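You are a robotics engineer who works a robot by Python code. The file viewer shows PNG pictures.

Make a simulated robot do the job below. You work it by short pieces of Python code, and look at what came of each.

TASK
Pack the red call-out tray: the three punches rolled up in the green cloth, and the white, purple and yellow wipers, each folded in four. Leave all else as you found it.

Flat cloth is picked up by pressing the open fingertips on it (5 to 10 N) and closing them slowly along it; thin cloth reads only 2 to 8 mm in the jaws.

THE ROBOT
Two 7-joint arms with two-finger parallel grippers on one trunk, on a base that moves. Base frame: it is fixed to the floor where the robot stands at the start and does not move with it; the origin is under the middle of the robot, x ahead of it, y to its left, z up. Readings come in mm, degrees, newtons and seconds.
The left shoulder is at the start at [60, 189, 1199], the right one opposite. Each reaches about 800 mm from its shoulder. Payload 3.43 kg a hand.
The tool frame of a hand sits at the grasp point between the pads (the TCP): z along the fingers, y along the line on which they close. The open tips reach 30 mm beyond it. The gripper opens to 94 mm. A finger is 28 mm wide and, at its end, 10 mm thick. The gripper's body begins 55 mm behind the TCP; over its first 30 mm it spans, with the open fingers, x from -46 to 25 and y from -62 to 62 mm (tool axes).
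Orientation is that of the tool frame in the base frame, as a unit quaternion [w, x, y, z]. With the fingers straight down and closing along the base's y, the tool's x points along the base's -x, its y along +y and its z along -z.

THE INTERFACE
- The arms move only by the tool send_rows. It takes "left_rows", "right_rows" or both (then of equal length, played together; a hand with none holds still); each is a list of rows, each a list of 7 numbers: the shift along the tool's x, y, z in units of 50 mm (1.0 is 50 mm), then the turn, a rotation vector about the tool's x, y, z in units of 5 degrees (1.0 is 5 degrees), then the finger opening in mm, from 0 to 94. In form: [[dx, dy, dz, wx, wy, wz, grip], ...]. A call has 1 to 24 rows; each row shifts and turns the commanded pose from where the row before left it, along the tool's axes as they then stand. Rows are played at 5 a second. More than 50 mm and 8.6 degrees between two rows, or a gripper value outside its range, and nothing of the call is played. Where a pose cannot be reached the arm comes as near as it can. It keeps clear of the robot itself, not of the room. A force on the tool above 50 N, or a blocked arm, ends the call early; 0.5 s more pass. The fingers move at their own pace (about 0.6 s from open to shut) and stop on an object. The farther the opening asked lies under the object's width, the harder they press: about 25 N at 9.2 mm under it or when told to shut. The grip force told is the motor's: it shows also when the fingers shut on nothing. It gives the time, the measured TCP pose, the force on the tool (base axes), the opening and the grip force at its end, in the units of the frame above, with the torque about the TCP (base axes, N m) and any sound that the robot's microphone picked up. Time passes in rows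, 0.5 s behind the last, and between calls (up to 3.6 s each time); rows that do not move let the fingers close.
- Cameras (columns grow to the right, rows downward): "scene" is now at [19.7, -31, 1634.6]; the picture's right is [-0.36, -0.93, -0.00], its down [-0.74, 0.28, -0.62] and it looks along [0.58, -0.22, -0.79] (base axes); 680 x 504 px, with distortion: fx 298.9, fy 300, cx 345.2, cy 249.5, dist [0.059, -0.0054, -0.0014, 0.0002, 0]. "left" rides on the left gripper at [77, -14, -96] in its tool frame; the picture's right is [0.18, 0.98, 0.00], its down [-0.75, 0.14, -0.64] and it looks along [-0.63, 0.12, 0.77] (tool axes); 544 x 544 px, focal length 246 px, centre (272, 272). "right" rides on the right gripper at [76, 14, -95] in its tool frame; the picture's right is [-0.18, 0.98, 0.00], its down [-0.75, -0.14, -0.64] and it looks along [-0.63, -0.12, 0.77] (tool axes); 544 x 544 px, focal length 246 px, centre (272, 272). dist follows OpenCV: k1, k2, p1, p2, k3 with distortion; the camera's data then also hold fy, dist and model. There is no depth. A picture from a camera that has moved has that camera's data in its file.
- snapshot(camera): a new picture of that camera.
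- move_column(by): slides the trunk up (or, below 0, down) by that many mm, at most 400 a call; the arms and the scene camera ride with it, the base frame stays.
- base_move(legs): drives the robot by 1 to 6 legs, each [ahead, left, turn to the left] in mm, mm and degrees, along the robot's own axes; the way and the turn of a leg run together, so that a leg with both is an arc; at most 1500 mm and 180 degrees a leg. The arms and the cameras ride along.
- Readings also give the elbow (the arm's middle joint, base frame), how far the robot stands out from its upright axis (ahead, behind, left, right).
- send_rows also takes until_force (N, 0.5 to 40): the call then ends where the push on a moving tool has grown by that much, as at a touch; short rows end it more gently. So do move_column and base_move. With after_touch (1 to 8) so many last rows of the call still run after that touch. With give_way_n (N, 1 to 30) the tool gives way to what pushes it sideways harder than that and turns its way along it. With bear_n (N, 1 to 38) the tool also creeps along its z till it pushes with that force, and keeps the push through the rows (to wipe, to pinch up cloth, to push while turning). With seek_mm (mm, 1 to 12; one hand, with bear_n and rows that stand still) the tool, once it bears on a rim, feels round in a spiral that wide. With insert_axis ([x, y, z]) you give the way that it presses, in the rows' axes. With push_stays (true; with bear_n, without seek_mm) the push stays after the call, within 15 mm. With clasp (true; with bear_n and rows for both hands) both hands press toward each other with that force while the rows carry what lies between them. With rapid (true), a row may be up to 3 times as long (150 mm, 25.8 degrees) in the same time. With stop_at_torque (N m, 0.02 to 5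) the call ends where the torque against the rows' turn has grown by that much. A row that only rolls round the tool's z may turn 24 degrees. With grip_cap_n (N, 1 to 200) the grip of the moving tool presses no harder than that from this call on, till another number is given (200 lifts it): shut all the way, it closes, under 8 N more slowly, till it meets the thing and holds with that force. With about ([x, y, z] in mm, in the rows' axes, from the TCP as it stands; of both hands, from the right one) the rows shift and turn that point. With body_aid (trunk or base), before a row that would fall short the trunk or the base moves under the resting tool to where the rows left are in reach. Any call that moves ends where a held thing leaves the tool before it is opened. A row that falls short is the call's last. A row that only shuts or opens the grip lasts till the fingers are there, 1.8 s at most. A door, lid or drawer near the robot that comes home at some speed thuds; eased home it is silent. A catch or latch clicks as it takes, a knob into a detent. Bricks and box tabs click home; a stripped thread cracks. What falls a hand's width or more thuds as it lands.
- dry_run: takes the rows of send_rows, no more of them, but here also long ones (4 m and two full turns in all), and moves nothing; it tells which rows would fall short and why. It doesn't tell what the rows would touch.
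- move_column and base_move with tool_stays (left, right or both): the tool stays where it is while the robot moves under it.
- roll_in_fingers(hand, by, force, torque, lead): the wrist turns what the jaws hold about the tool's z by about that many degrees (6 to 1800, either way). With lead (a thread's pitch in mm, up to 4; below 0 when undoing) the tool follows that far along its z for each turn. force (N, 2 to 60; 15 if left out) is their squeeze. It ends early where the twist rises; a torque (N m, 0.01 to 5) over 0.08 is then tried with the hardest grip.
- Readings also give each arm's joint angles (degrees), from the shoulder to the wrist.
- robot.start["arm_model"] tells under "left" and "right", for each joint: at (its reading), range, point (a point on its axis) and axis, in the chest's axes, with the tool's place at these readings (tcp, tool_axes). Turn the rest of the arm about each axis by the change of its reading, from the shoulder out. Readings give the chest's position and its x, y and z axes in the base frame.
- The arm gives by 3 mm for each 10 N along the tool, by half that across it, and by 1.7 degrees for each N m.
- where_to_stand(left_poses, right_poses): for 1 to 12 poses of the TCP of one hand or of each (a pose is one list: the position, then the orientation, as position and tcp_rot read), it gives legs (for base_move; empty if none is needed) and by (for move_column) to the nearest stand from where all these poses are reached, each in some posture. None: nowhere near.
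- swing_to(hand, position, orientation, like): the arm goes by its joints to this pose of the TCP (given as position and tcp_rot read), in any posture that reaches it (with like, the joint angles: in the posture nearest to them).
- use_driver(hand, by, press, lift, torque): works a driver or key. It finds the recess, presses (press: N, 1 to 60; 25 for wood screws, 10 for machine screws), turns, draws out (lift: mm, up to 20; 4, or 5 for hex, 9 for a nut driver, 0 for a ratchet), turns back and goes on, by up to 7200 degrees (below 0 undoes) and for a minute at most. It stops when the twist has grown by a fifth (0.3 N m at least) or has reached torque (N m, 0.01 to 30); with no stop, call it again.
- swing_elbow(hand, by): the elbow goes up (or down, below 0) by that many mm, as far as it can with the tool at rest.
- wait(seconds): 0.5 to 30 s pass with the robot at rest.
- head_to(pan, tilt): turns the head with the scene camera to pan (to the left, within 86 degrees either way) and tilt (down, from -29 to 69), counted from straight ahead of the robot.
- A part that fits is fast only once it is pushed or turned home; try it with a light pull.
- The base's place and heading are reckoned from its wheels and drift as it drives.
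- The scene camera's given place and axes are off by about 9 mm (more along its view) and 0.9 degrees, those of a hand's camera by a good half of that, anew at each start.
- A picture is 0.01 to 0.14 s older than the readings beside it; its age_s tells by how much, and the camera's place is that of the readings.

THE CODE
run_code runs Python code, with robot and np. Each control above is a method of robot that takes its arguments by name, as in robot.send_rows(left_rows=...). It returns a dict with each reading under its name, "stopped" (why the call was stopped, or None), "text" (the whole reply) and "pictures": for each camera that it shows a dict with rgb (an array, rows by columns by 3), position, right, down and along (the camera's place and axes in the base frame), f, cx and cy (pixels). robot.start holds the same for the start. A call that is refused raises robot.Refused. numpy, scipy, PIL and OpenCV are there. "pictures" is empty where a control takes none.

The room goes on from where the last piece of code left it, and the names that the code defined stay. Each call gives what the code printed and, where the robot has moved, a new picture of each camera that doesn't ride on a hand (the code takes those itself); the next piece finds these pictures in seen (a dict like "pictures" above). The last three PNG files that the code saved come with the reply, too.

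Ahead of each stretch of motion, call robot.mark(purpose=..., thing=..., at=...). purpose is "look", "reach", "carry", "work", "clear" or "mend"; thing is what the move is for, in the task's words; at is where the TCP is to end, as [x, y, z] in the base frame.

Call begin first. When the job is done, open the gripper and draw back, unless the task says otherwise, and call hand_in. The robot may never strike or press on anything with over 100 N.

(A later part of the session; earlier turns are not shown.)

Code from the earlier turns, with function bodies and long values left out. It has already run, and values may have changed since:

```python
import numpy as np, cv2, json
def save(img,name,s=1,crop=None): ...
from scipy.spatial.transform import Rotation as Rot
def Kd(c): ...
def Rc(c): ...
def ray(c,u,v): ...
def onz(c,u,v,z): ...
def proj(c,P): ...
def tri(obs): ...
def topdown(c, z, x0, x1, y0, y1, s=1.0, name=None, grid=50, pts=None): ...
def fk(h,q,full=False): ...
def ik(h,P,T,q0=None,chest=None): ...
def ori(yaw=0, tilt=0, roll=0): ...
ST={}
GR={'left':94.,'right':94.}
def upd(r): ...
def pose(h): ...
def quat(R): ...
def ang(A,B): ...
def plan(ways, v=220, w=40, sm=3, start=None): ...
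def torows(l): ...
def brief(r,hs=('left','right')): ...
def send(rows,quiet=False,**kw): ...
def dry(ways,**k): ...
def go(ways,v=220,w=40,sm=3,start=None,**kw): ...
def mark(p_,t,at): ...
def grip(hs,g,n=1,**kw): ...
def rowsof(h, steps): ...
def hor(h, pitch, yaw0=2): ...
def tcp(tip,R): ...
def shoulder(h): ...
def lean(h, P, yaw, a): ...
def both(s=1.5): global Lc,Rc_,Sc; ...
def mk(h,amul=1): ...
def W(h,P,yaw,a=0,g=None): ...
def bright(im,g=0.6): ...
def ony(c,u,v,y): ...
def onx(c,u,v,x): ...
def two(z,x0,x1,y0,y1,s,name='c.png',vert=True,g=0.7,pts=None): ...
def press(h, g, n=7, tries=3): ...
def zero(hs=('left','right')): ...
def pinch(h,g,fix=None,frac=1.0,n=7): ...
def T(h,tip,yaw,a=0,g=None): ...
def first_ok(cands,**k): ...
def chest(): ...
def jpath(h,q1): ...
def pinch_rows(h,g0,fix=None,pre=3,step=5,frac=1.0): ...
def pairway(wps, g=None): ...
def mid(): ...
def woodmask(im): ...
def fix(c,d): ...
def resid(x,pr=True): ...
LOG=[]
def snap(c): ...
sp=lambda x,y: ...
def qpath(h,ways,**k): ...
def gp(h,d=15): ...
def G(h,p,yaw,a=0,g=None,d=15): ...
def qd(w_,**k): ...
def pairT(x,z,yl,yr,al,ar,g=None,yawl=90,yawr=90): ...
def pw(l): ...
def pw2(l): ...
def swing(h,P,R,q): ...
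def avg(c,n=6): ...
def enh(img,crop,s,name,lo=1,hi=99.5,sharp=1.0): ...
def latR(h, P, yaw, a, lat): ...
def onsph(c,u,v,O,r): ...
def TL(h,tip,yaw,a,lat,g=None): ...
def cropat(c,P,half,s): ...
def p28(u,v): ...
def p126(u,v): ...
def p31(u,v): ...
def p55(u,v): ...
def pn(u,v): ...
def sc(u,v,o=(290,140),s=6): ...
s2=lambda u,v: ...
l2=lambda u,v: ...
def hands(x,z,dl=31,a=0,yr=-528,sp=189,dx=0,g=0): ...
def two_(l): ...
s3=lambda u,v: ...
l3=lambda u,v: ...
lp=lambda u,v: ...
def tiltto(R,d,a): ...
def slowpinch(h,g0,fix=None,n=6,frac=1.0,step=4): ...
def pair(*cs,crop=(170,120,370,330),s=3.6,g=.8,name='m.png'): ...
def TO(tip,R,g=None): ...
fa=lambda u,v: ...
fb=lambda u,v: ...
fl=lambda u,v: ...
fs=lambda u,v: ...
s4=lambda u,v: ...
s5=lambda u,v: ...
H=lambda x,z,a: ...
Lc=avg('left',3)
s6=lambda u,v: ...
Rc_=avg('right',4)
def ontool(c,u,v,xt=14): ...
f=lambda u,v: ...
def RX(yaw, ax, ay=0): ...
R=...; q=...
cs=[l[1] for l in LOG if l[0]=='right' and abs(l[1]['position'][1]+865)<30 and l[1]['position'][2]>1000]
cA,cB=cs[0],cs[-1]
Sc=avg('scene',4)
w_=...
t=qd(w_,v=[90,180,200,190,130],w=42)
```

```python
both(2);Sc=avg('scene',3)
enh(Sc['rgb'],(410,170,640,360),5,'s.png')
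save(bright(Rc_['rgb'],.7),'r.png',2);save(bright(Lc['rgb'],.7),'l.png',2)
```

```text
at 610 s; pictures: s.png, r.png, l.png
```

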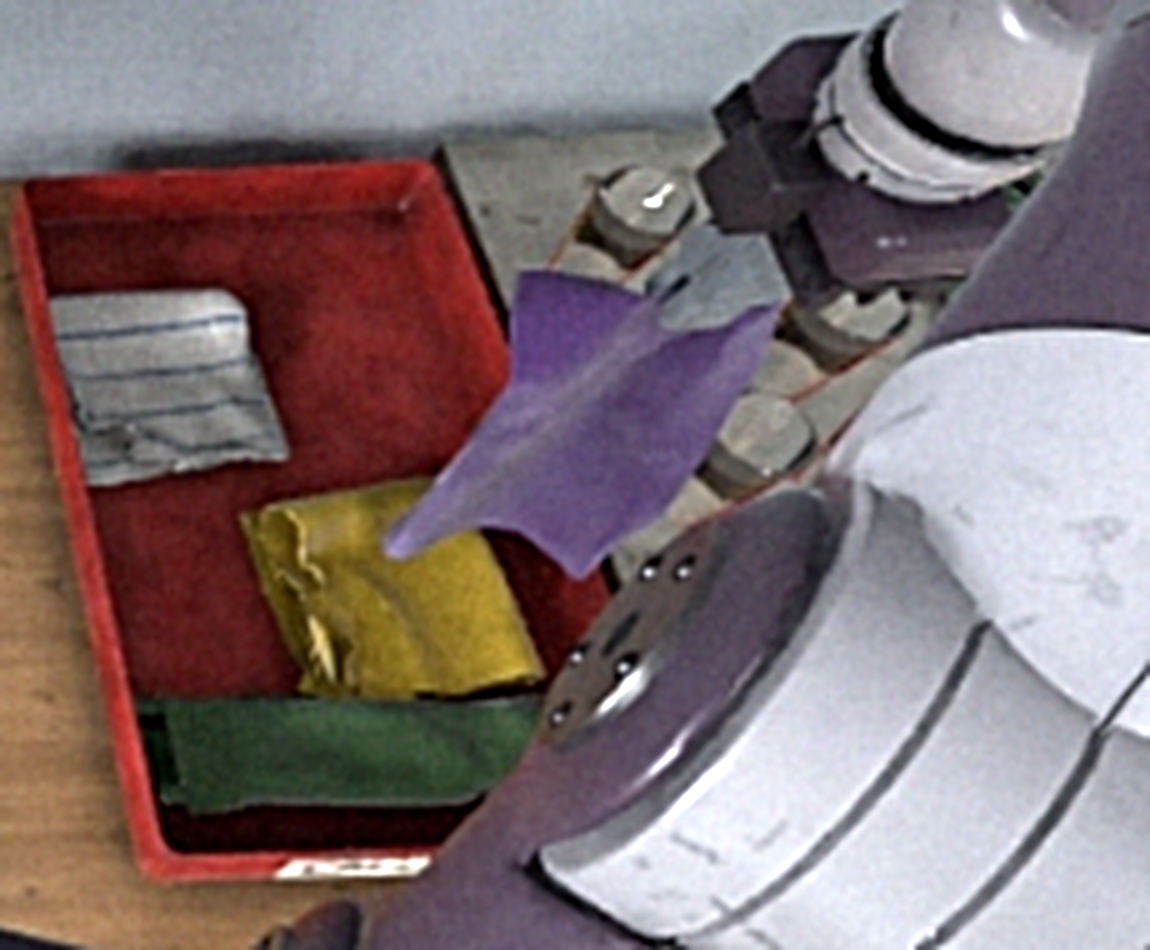

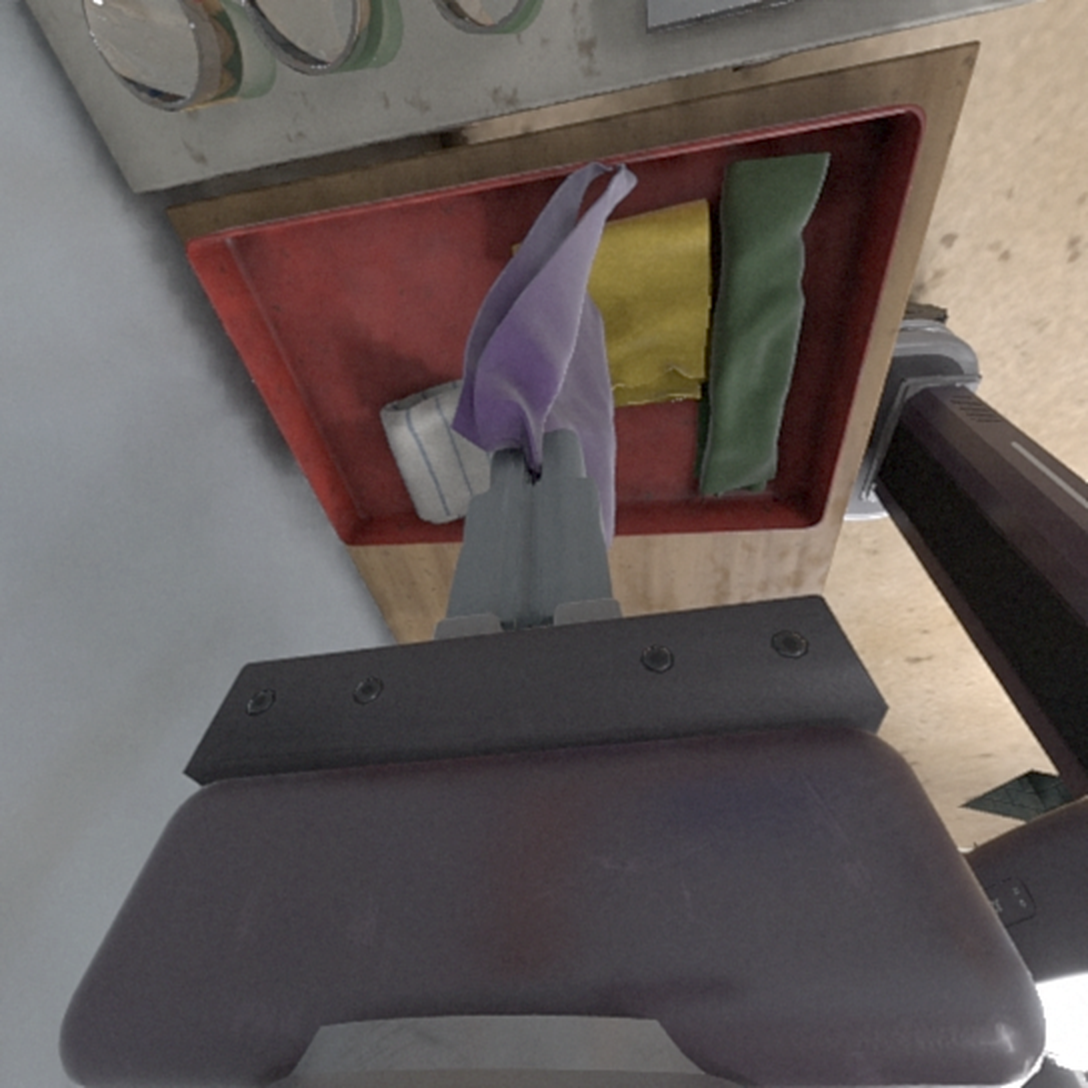

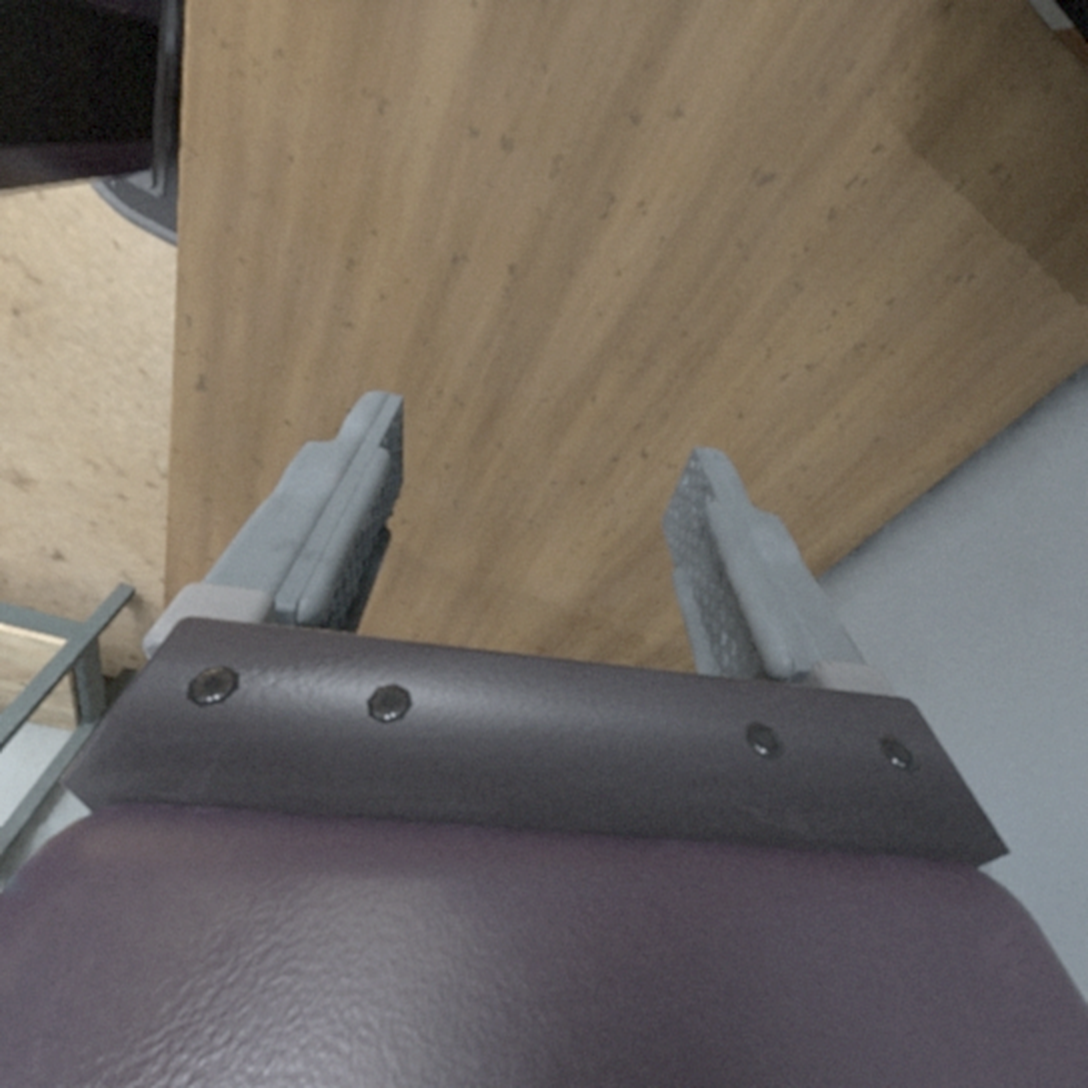

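```python
s7=lambda u,v:(Sc,410+u/5,170+v/5)
print('open',tri([s7(580,578),(Rc_,636/2,182/2)]),tri([s7(580,578),(Rc_,600/2,165/2)]))
for z in (805,820,835,850): print(z,'fold',onz(*s7(390,555),z).round(),'open',onz(*s7(580,578),z).round(),onz(Rc_,636/2,182/2,z).round(),onz(Rc_,600/2,165/2,z).round(), 'r fold?',onz(Rc_,592/2,295/2,z).round())
print('top fold corner',onx(*s7(520,272),775).round(),'tips',onx(*s7(690,325),760).round(),gp('right',30))
print('yellow by scene',onz(*s7(545,680),788).round(),'by hand',onz(Rc_,708/2,200/2,788).round())
topdown(dict(Rc_,rgb=bright(Rc_['rgb'],.7)),785,600,1060,-900,-560,2.6,'c.png',grid=50)
enh(bright(Rc_['rgb'],.7),(200,60,340,290),5,'r.png')
```

```text
open (array([ 734.6, -848.7,  842.8]), [2.7, 2.7]) (array([ 749.4, -860. ,  821.5]), [8.2, 8.2])
805 fold [ 765. -769.  805.] open [ 750. -875.  805.] [ 736. -844.  805.] [ 757. -855.  805.] r fold? [ 766. -784.  805.]
820 fold [ 758. -762.  820.] open [ 743. -865.  820.] [ 736. -845.  820.] [ 756. -856.  820.] r fold? [ 765. -788.  820.]
835 fold [ 751. -754.  835.] open [ 736. -855.  835.] [ 737. -847.  835.] [ 756. -856.  835.] r fold? [ 764. -791.  835.]
850 fold [ 743. -746.  850.] open [ 729. -845.  850.] [ 737. -848.  850.] [ 755. -857.  850.] r fold? [ 763. -795.  850.]
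top fold corner [ 775. -721. 1074.] tips [ 760. -802. 1053.] [ 769.63623807 -796.29258426 1052.59758909]
yellow by scene [ 693. -845.  788.] by hand [ 690. -829.  788.]
at 610 s; pictures: c.png, r.png
```

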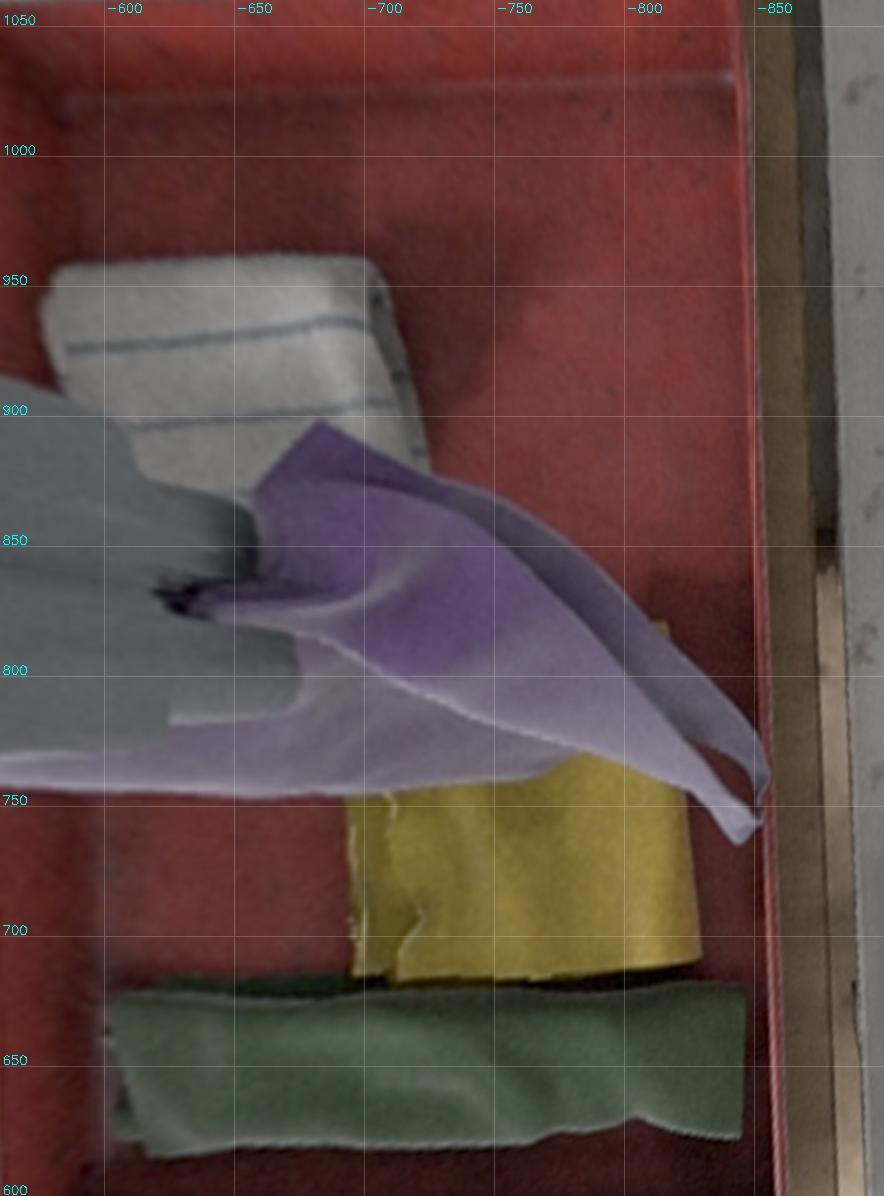

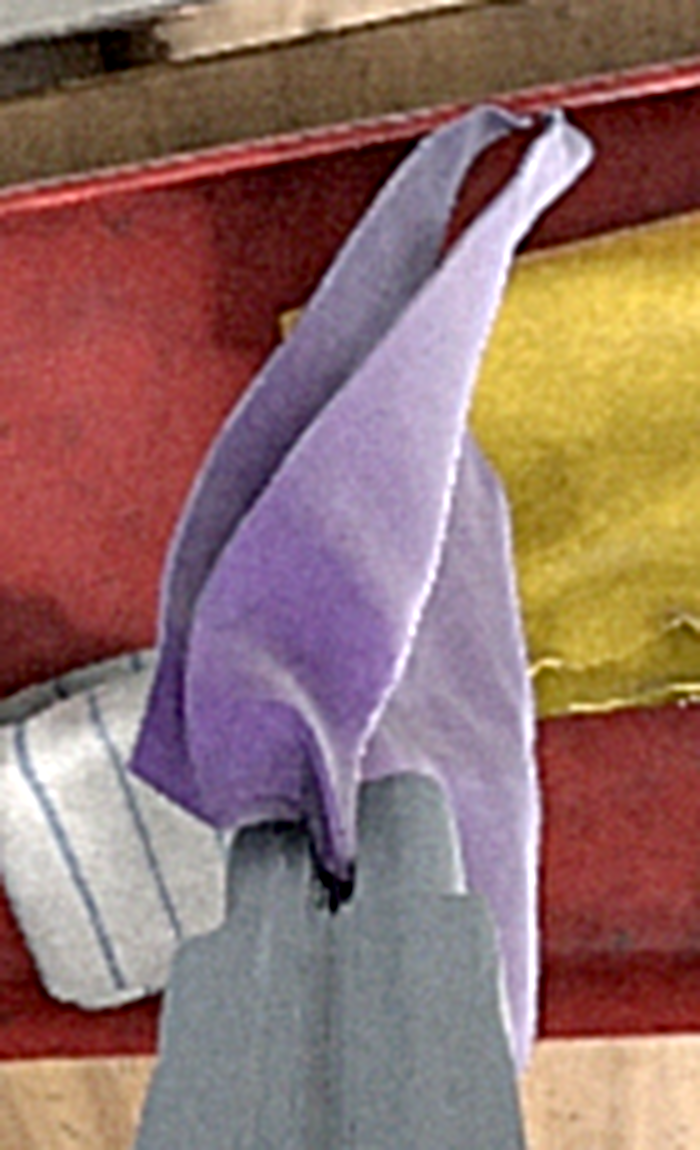

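```python
w_={'right':[TO((800,-787,1038),RX(94,8),0),TO((850,-786,1024),RX(94,12),0),TO((920,-785,1000),RX(94,18),0),TO((1008,-783,925),RX(94,26),0)]}
t=qd(w_,v=[90,120,120,120]);print(t)
if 'short' not in t:
    mark('work','purple wiper, second fold',w_['right'][-1][0])
    go(w_,v=[90,120,120,120])
    Rc_=avg('right',3);Sc=avg('scene',2)
    topdown(dict(Rc_,rgb=bright(Rc_['rgb'],.7)),786,780,1060,-890,-620,3.6,'c.png',grid=50,pts=[gp('right',30)])
    save(bright(Rc_['rgb'],.7),'r.png',2)
    enh(Sc['rgb'],(410,170,640,360),5,'s.png')
```

```text
every row is in reach
  right [996.2, -782.2, 952.3] F [-0.4, 0.5, 0.0] w 3.5 g 25.4 q [27, 69, 10, 43, 20, 36, -136]
  t 613.6 stopped: None chest z 1198.2 ["right joints allow a turn about the tool's z of: [300.0, -40.0]"]
  n 14 err {'right': ([1.4, 0.8, 0.3], np.float64(0.3))}
at 614 s; pictures: scene, c.png, r.png, s.png
```

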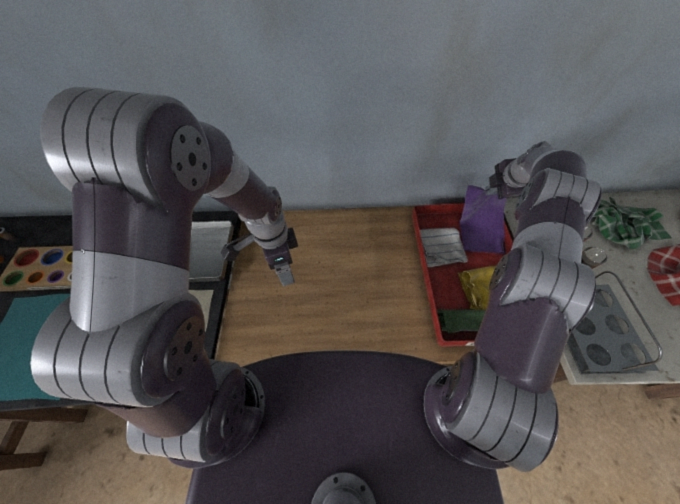

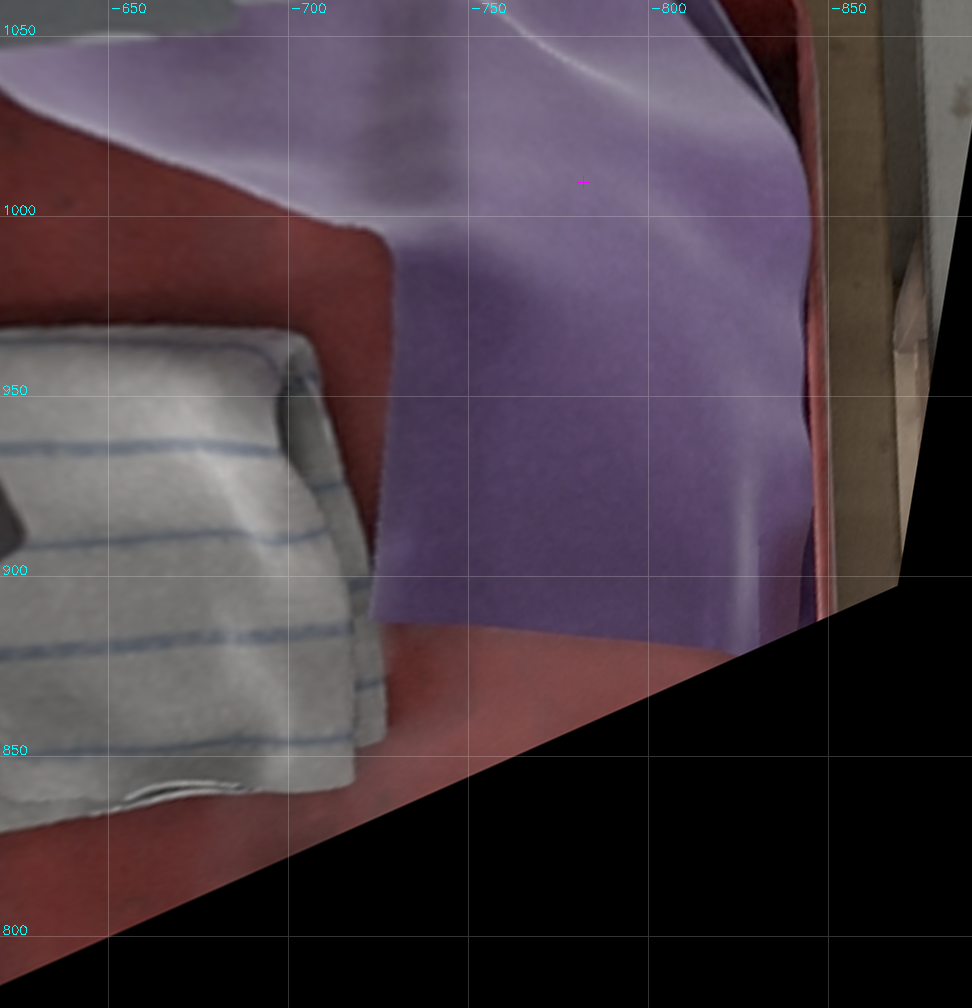

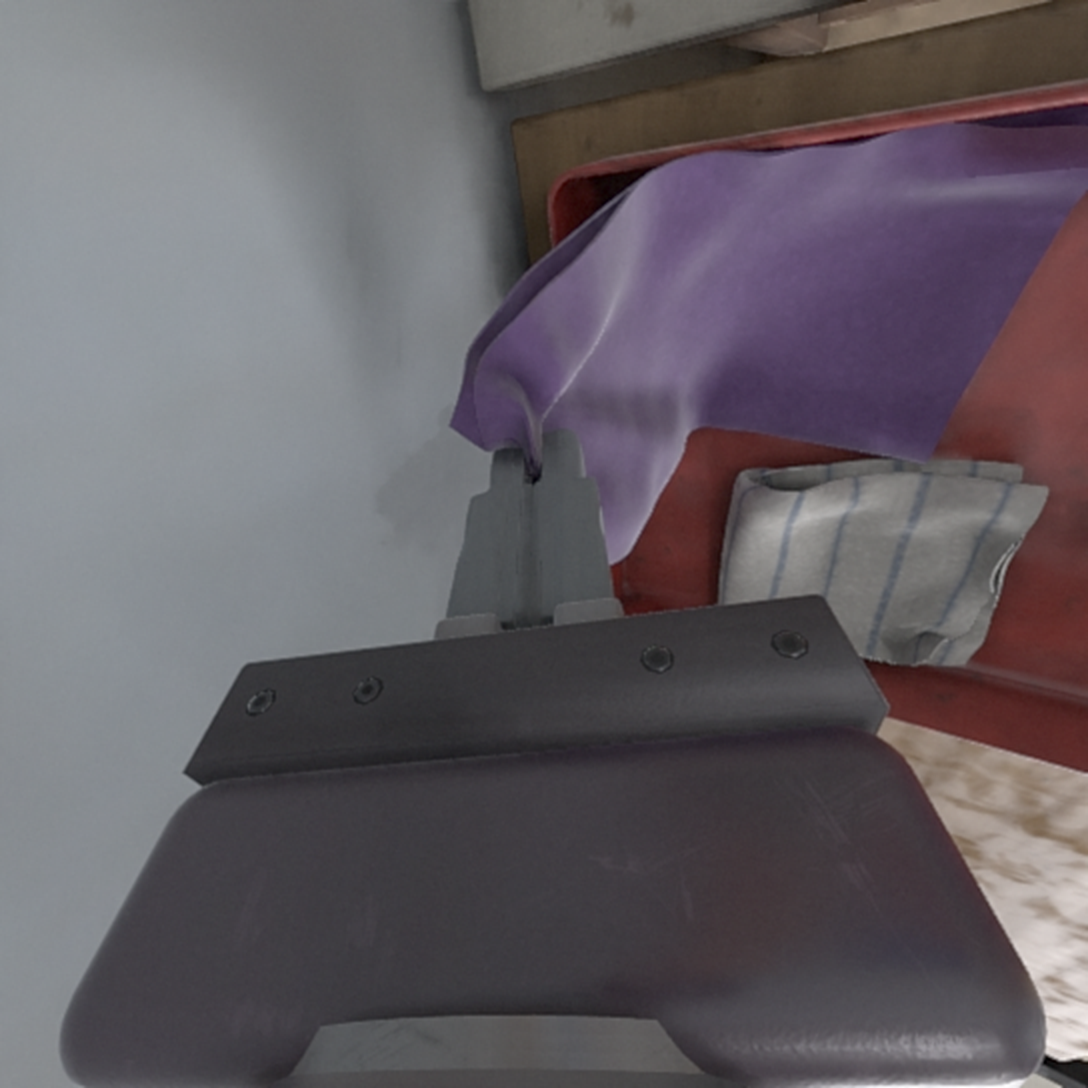

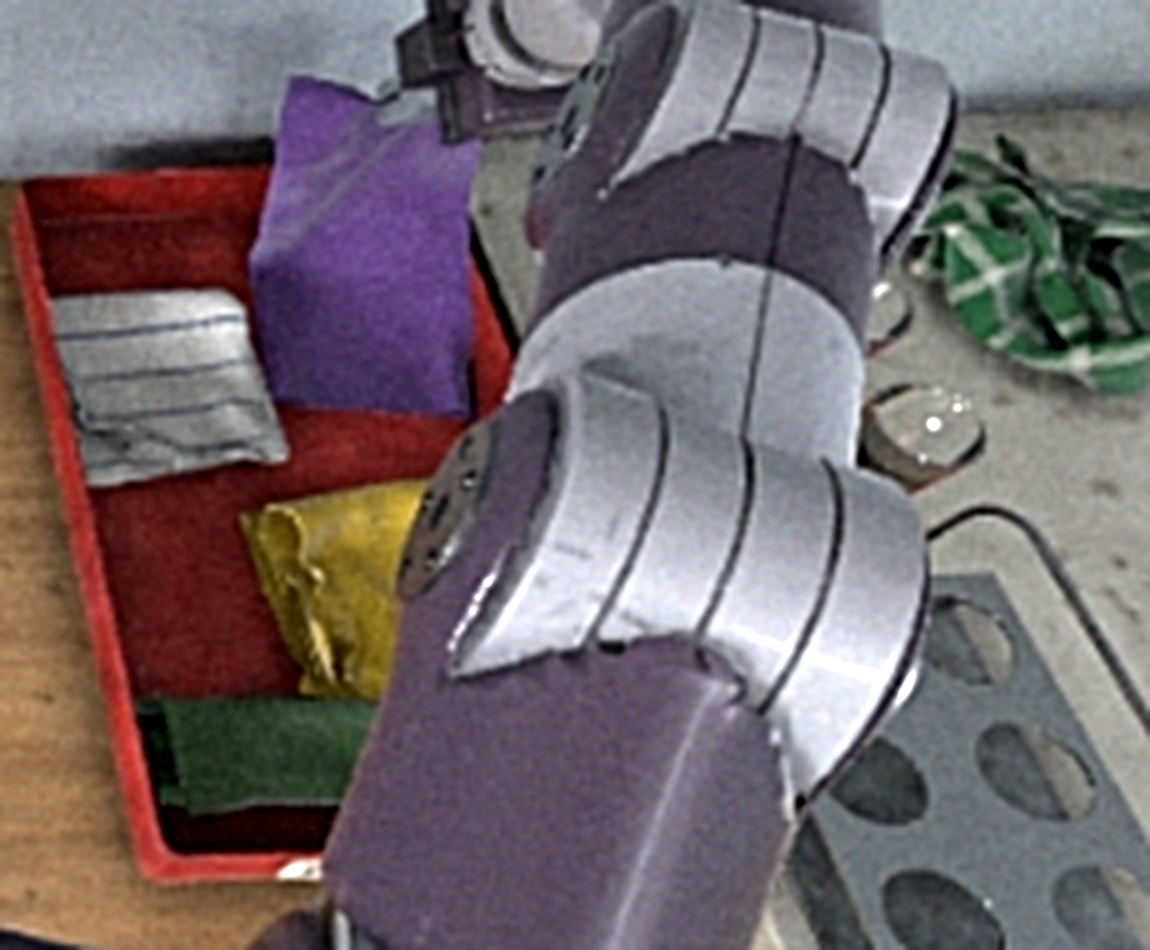

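```python
w_={'right':[TO((1020,-785,890),RX(92,27),0),TO((992,-790,880),RX(90,24),0),TO((955,-794,853),RX(89,20),0),TO((931,-796,827),RX(88,17),0),TO((923,-797,808),RX(88,16),0)]}
t=qd(w_,v=[55,70,85,85,70]);print(t)
if 'short' not in t:
    go(w_,v=[55,70,85,85,70])
    Rc_=avg('right',3);Sc=avg('scene',2)
    topdown(dict(Rc_,rgb=bright(Rc_['rgb'],.7)),790,820,1060,-880,-660,4.4,'c.png',grid=25,pts=[gp('right',30)])
    save(bright(Rc_['rgb'],.7),'r.png',2)
    enh(Sc['rgb'],(410,170,570,320),7,'s.png')
```

```text
every row is in reach
  right [914.5, -797.3, 836.9] F [0.0, 0.7, -0.3] w 3.5 g 24.8 q [31, 74, 16, 47, 17, 30, -133]
  t 617.2 stopped: None chest z 1198.2 ["right joints allow a turn about the tool's z of: [300.0, -40.0]"]
  n 14 err {'right': ([-0.2, -0.3, 0.1], np.float64(0.3))}
at 617 s; pictures: scene, c.png, r.png, s.png
```

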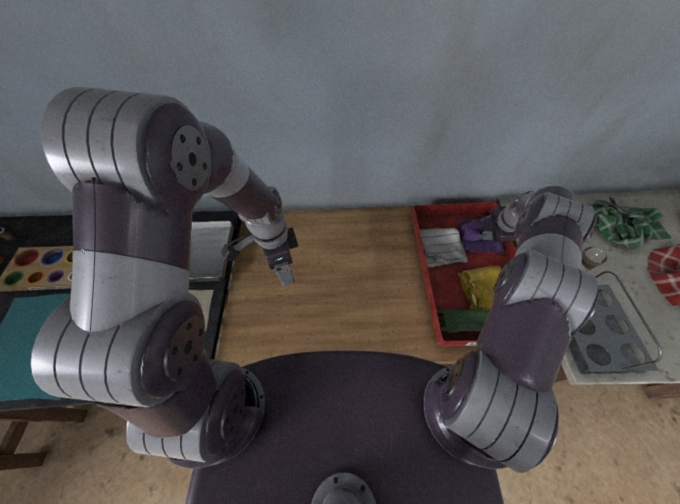

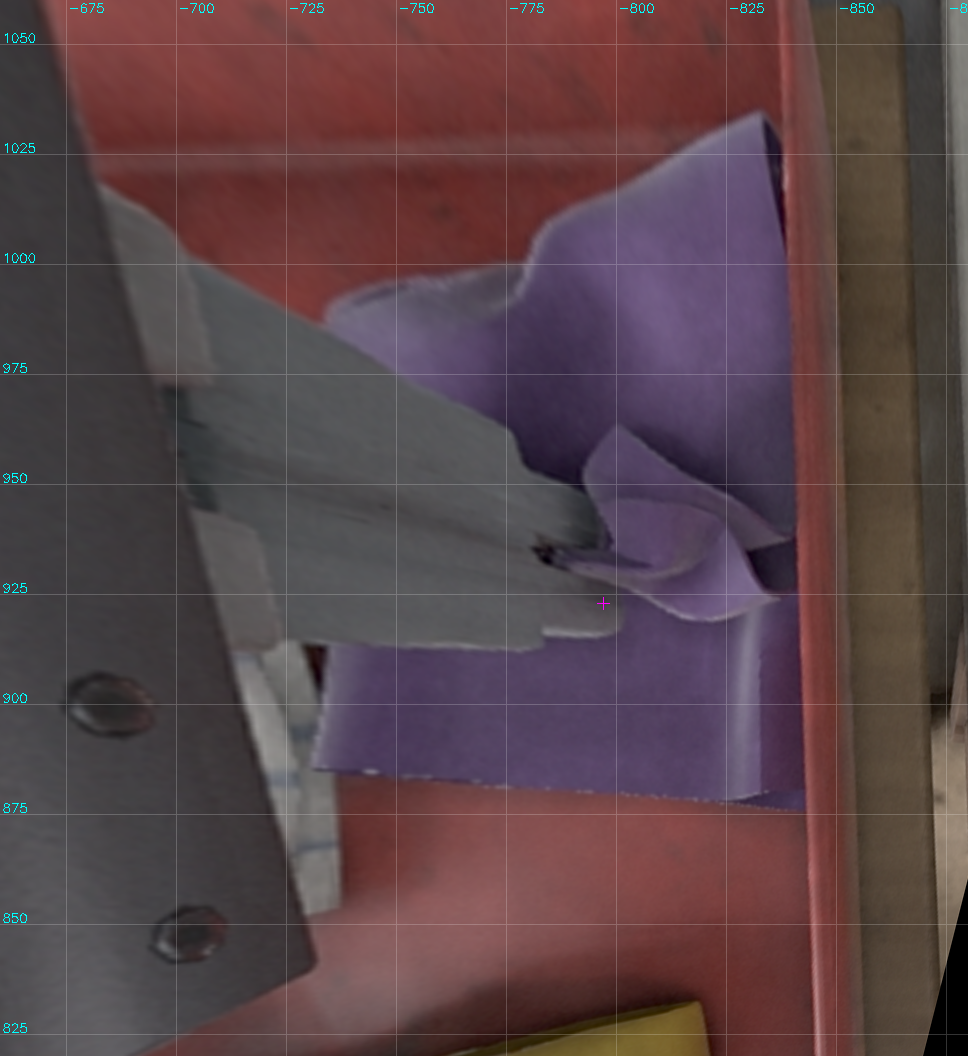

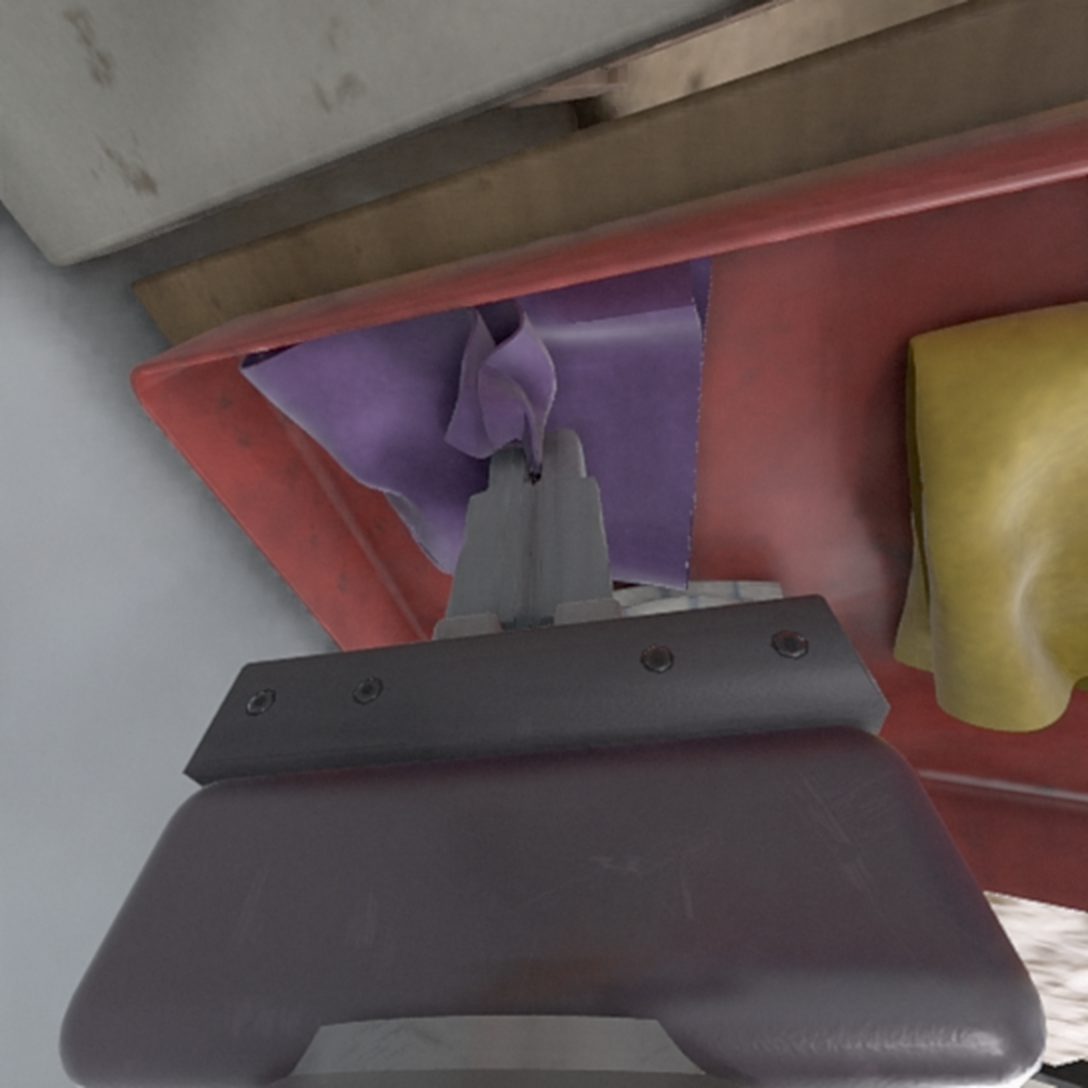

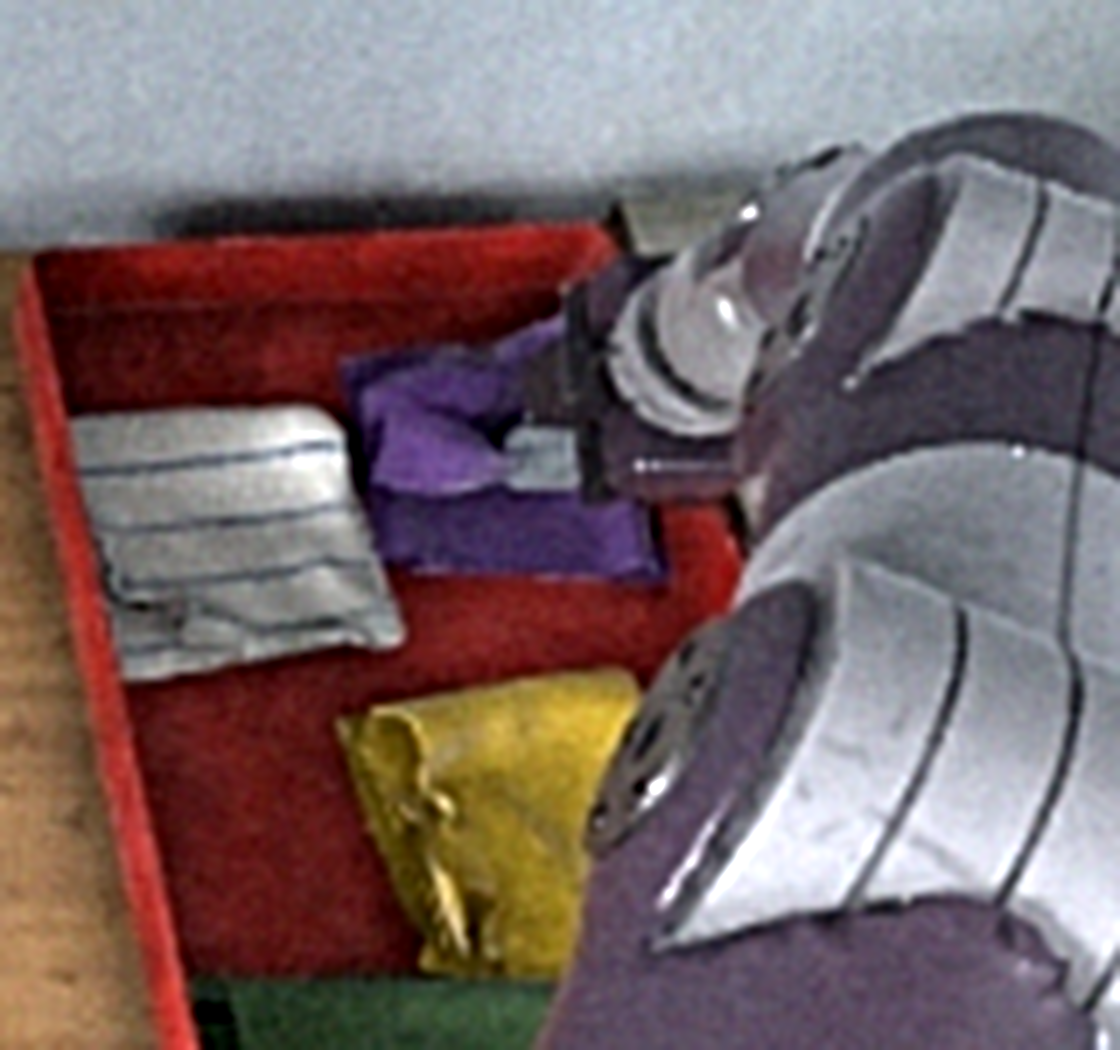

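```python
Sc=avg('scene',6);Rc_=avg('right',5)
enh(Sc['rgb'],(450,205,515,260),18,'s.png',sharp=1.0)
enh(bright(Rc_['rgb'],.7),(105,120,370,310),5,'r.png')
s8=lambda u,v:(Sc,410+u/7,170+v/7)
print(tri([s8(385,568),(Rc_,686/2,588/2)]),tri([s8(345,360),(Rc_,447/2,572/2)]))
```

```text
(array([ 883.1, -732. ,  788.8]), [2.3, 2.3]) (array([ 991.8, -734.9,  793.1]), [4.8, 4.8])
at 617 s; pictures: s.png, r.png
```

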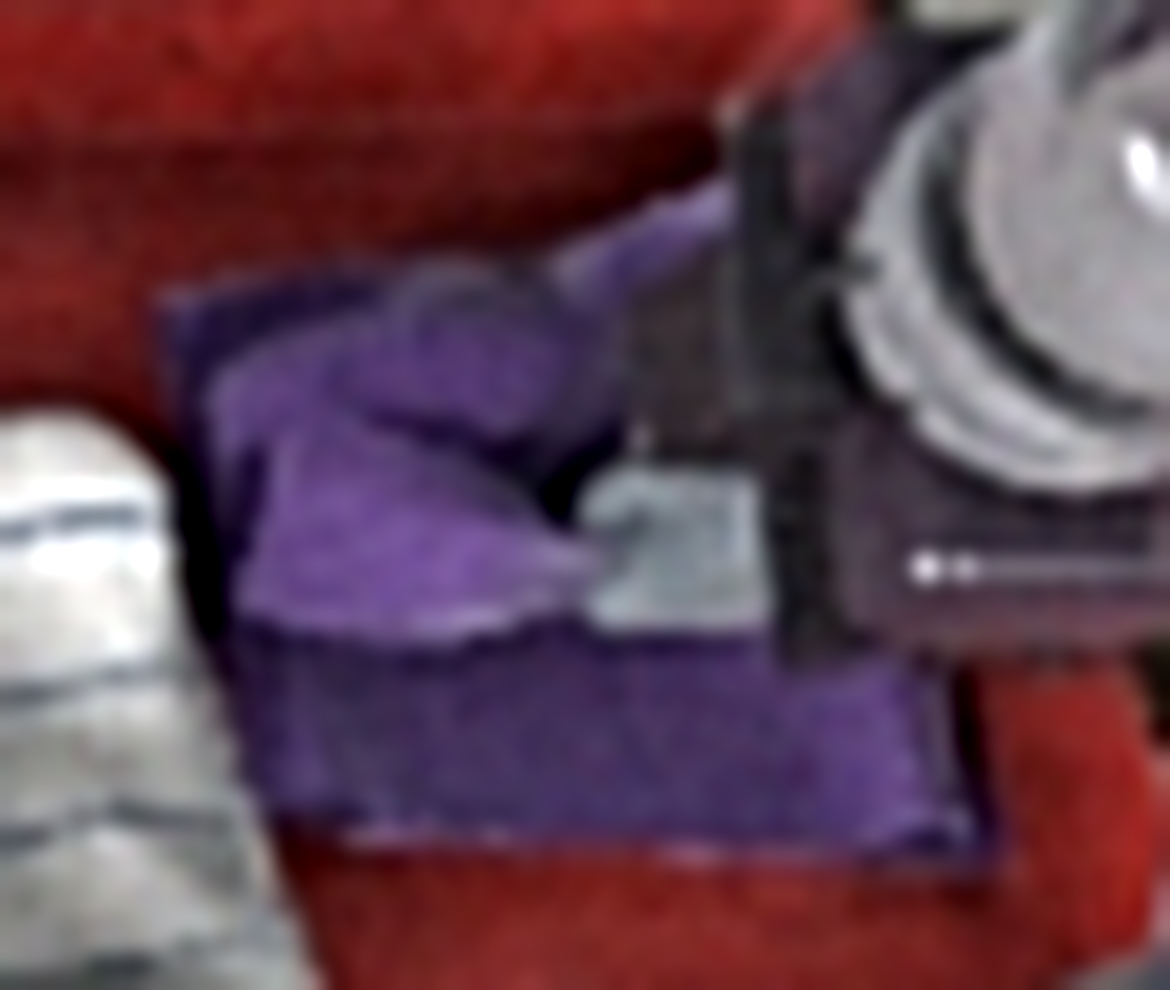

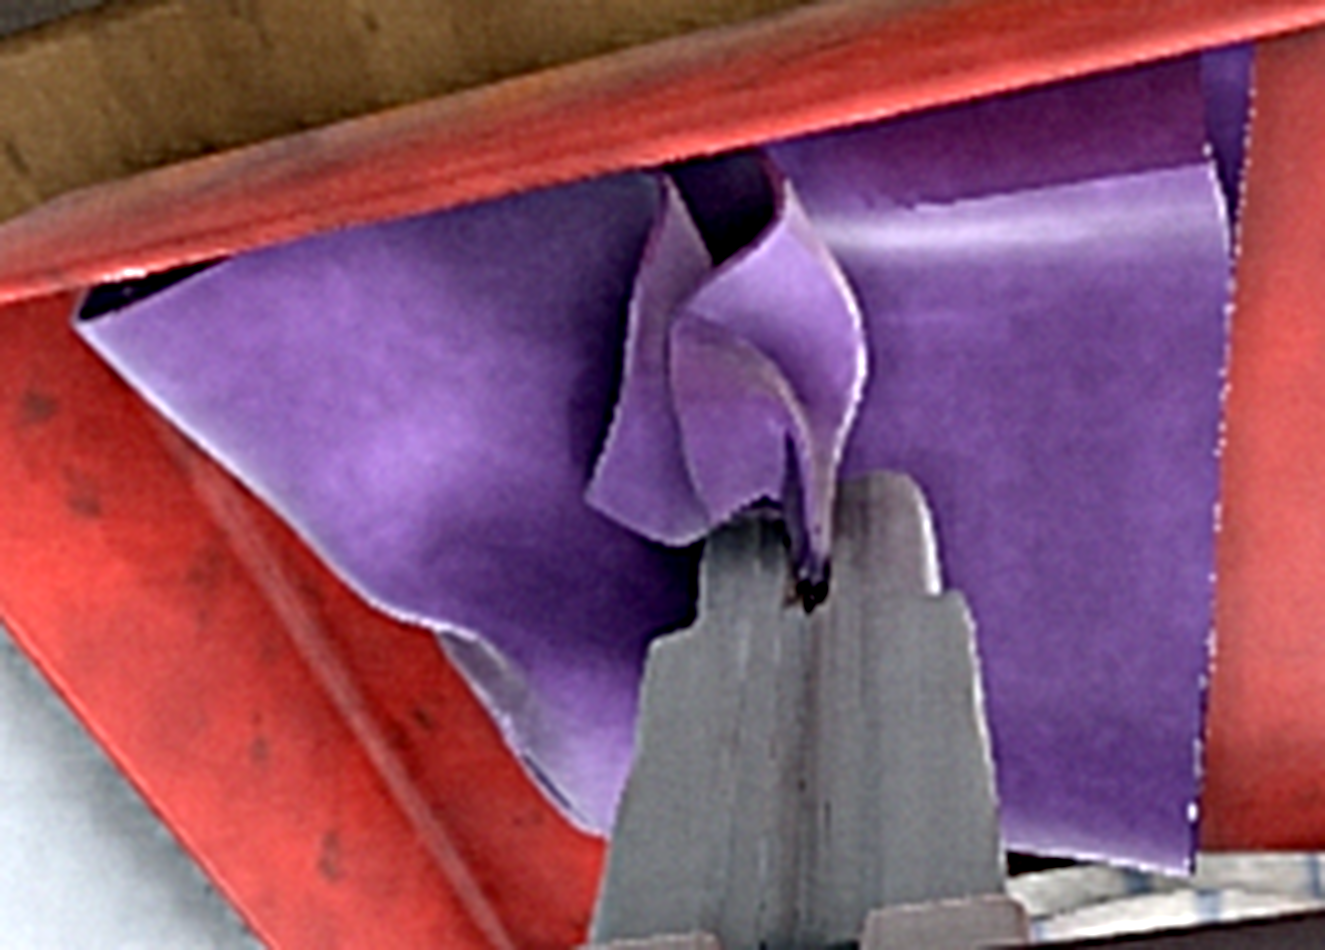

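```python
w_={'right':[TO((935,-794,836),RX(88,17),0),TO((965,-787,868),RX(90,21),0),TO((1005,-778,886),RX(92,27),0),TO((1031,-772,872),RX(93,30),0),TO((1033,-771,848),RX(93,31),0)]}
t=qd(w_,v=[80,90,90,70,50]);print(t)
if 'short' not in t:
    mark('mend','purple wiper, second fold',w_['right'][-1][0])
    go(w_,v=[80,90,90,70,50])
    Rc_=avg('right',3);Sc=avg('scene',3)
    topdown(dict(Rc_,rgb=bright(Rc_['rgb'],.7)),787,820,1060,-880,-660,4.4,'c.png',grid=25,pts=[gp('right',30)])
    save(bright(Rc_['rgb'],.7),'r.png',2)
    enh(Sc['rgb'],(440,185,530,270),12,'s.png')
```

```text
every row is in reach
  right [1018.0, -770.7, 873.4] F [-0.3, 0.7, -0.4] w 3.5 g 25.3 q [25, 84, 9, 32, 26, 30, -138]
  t 620.5 stopped: None chest z 1198.2 ["right joints allow a turn about the tool's z of: [310.0, -40.0]"]
  n 14 err {'right': ([0.5, 0.3, -0.3], np.float64(0.4))}
at 620 s; pictures: scene, c.png, r.png, s.png
```

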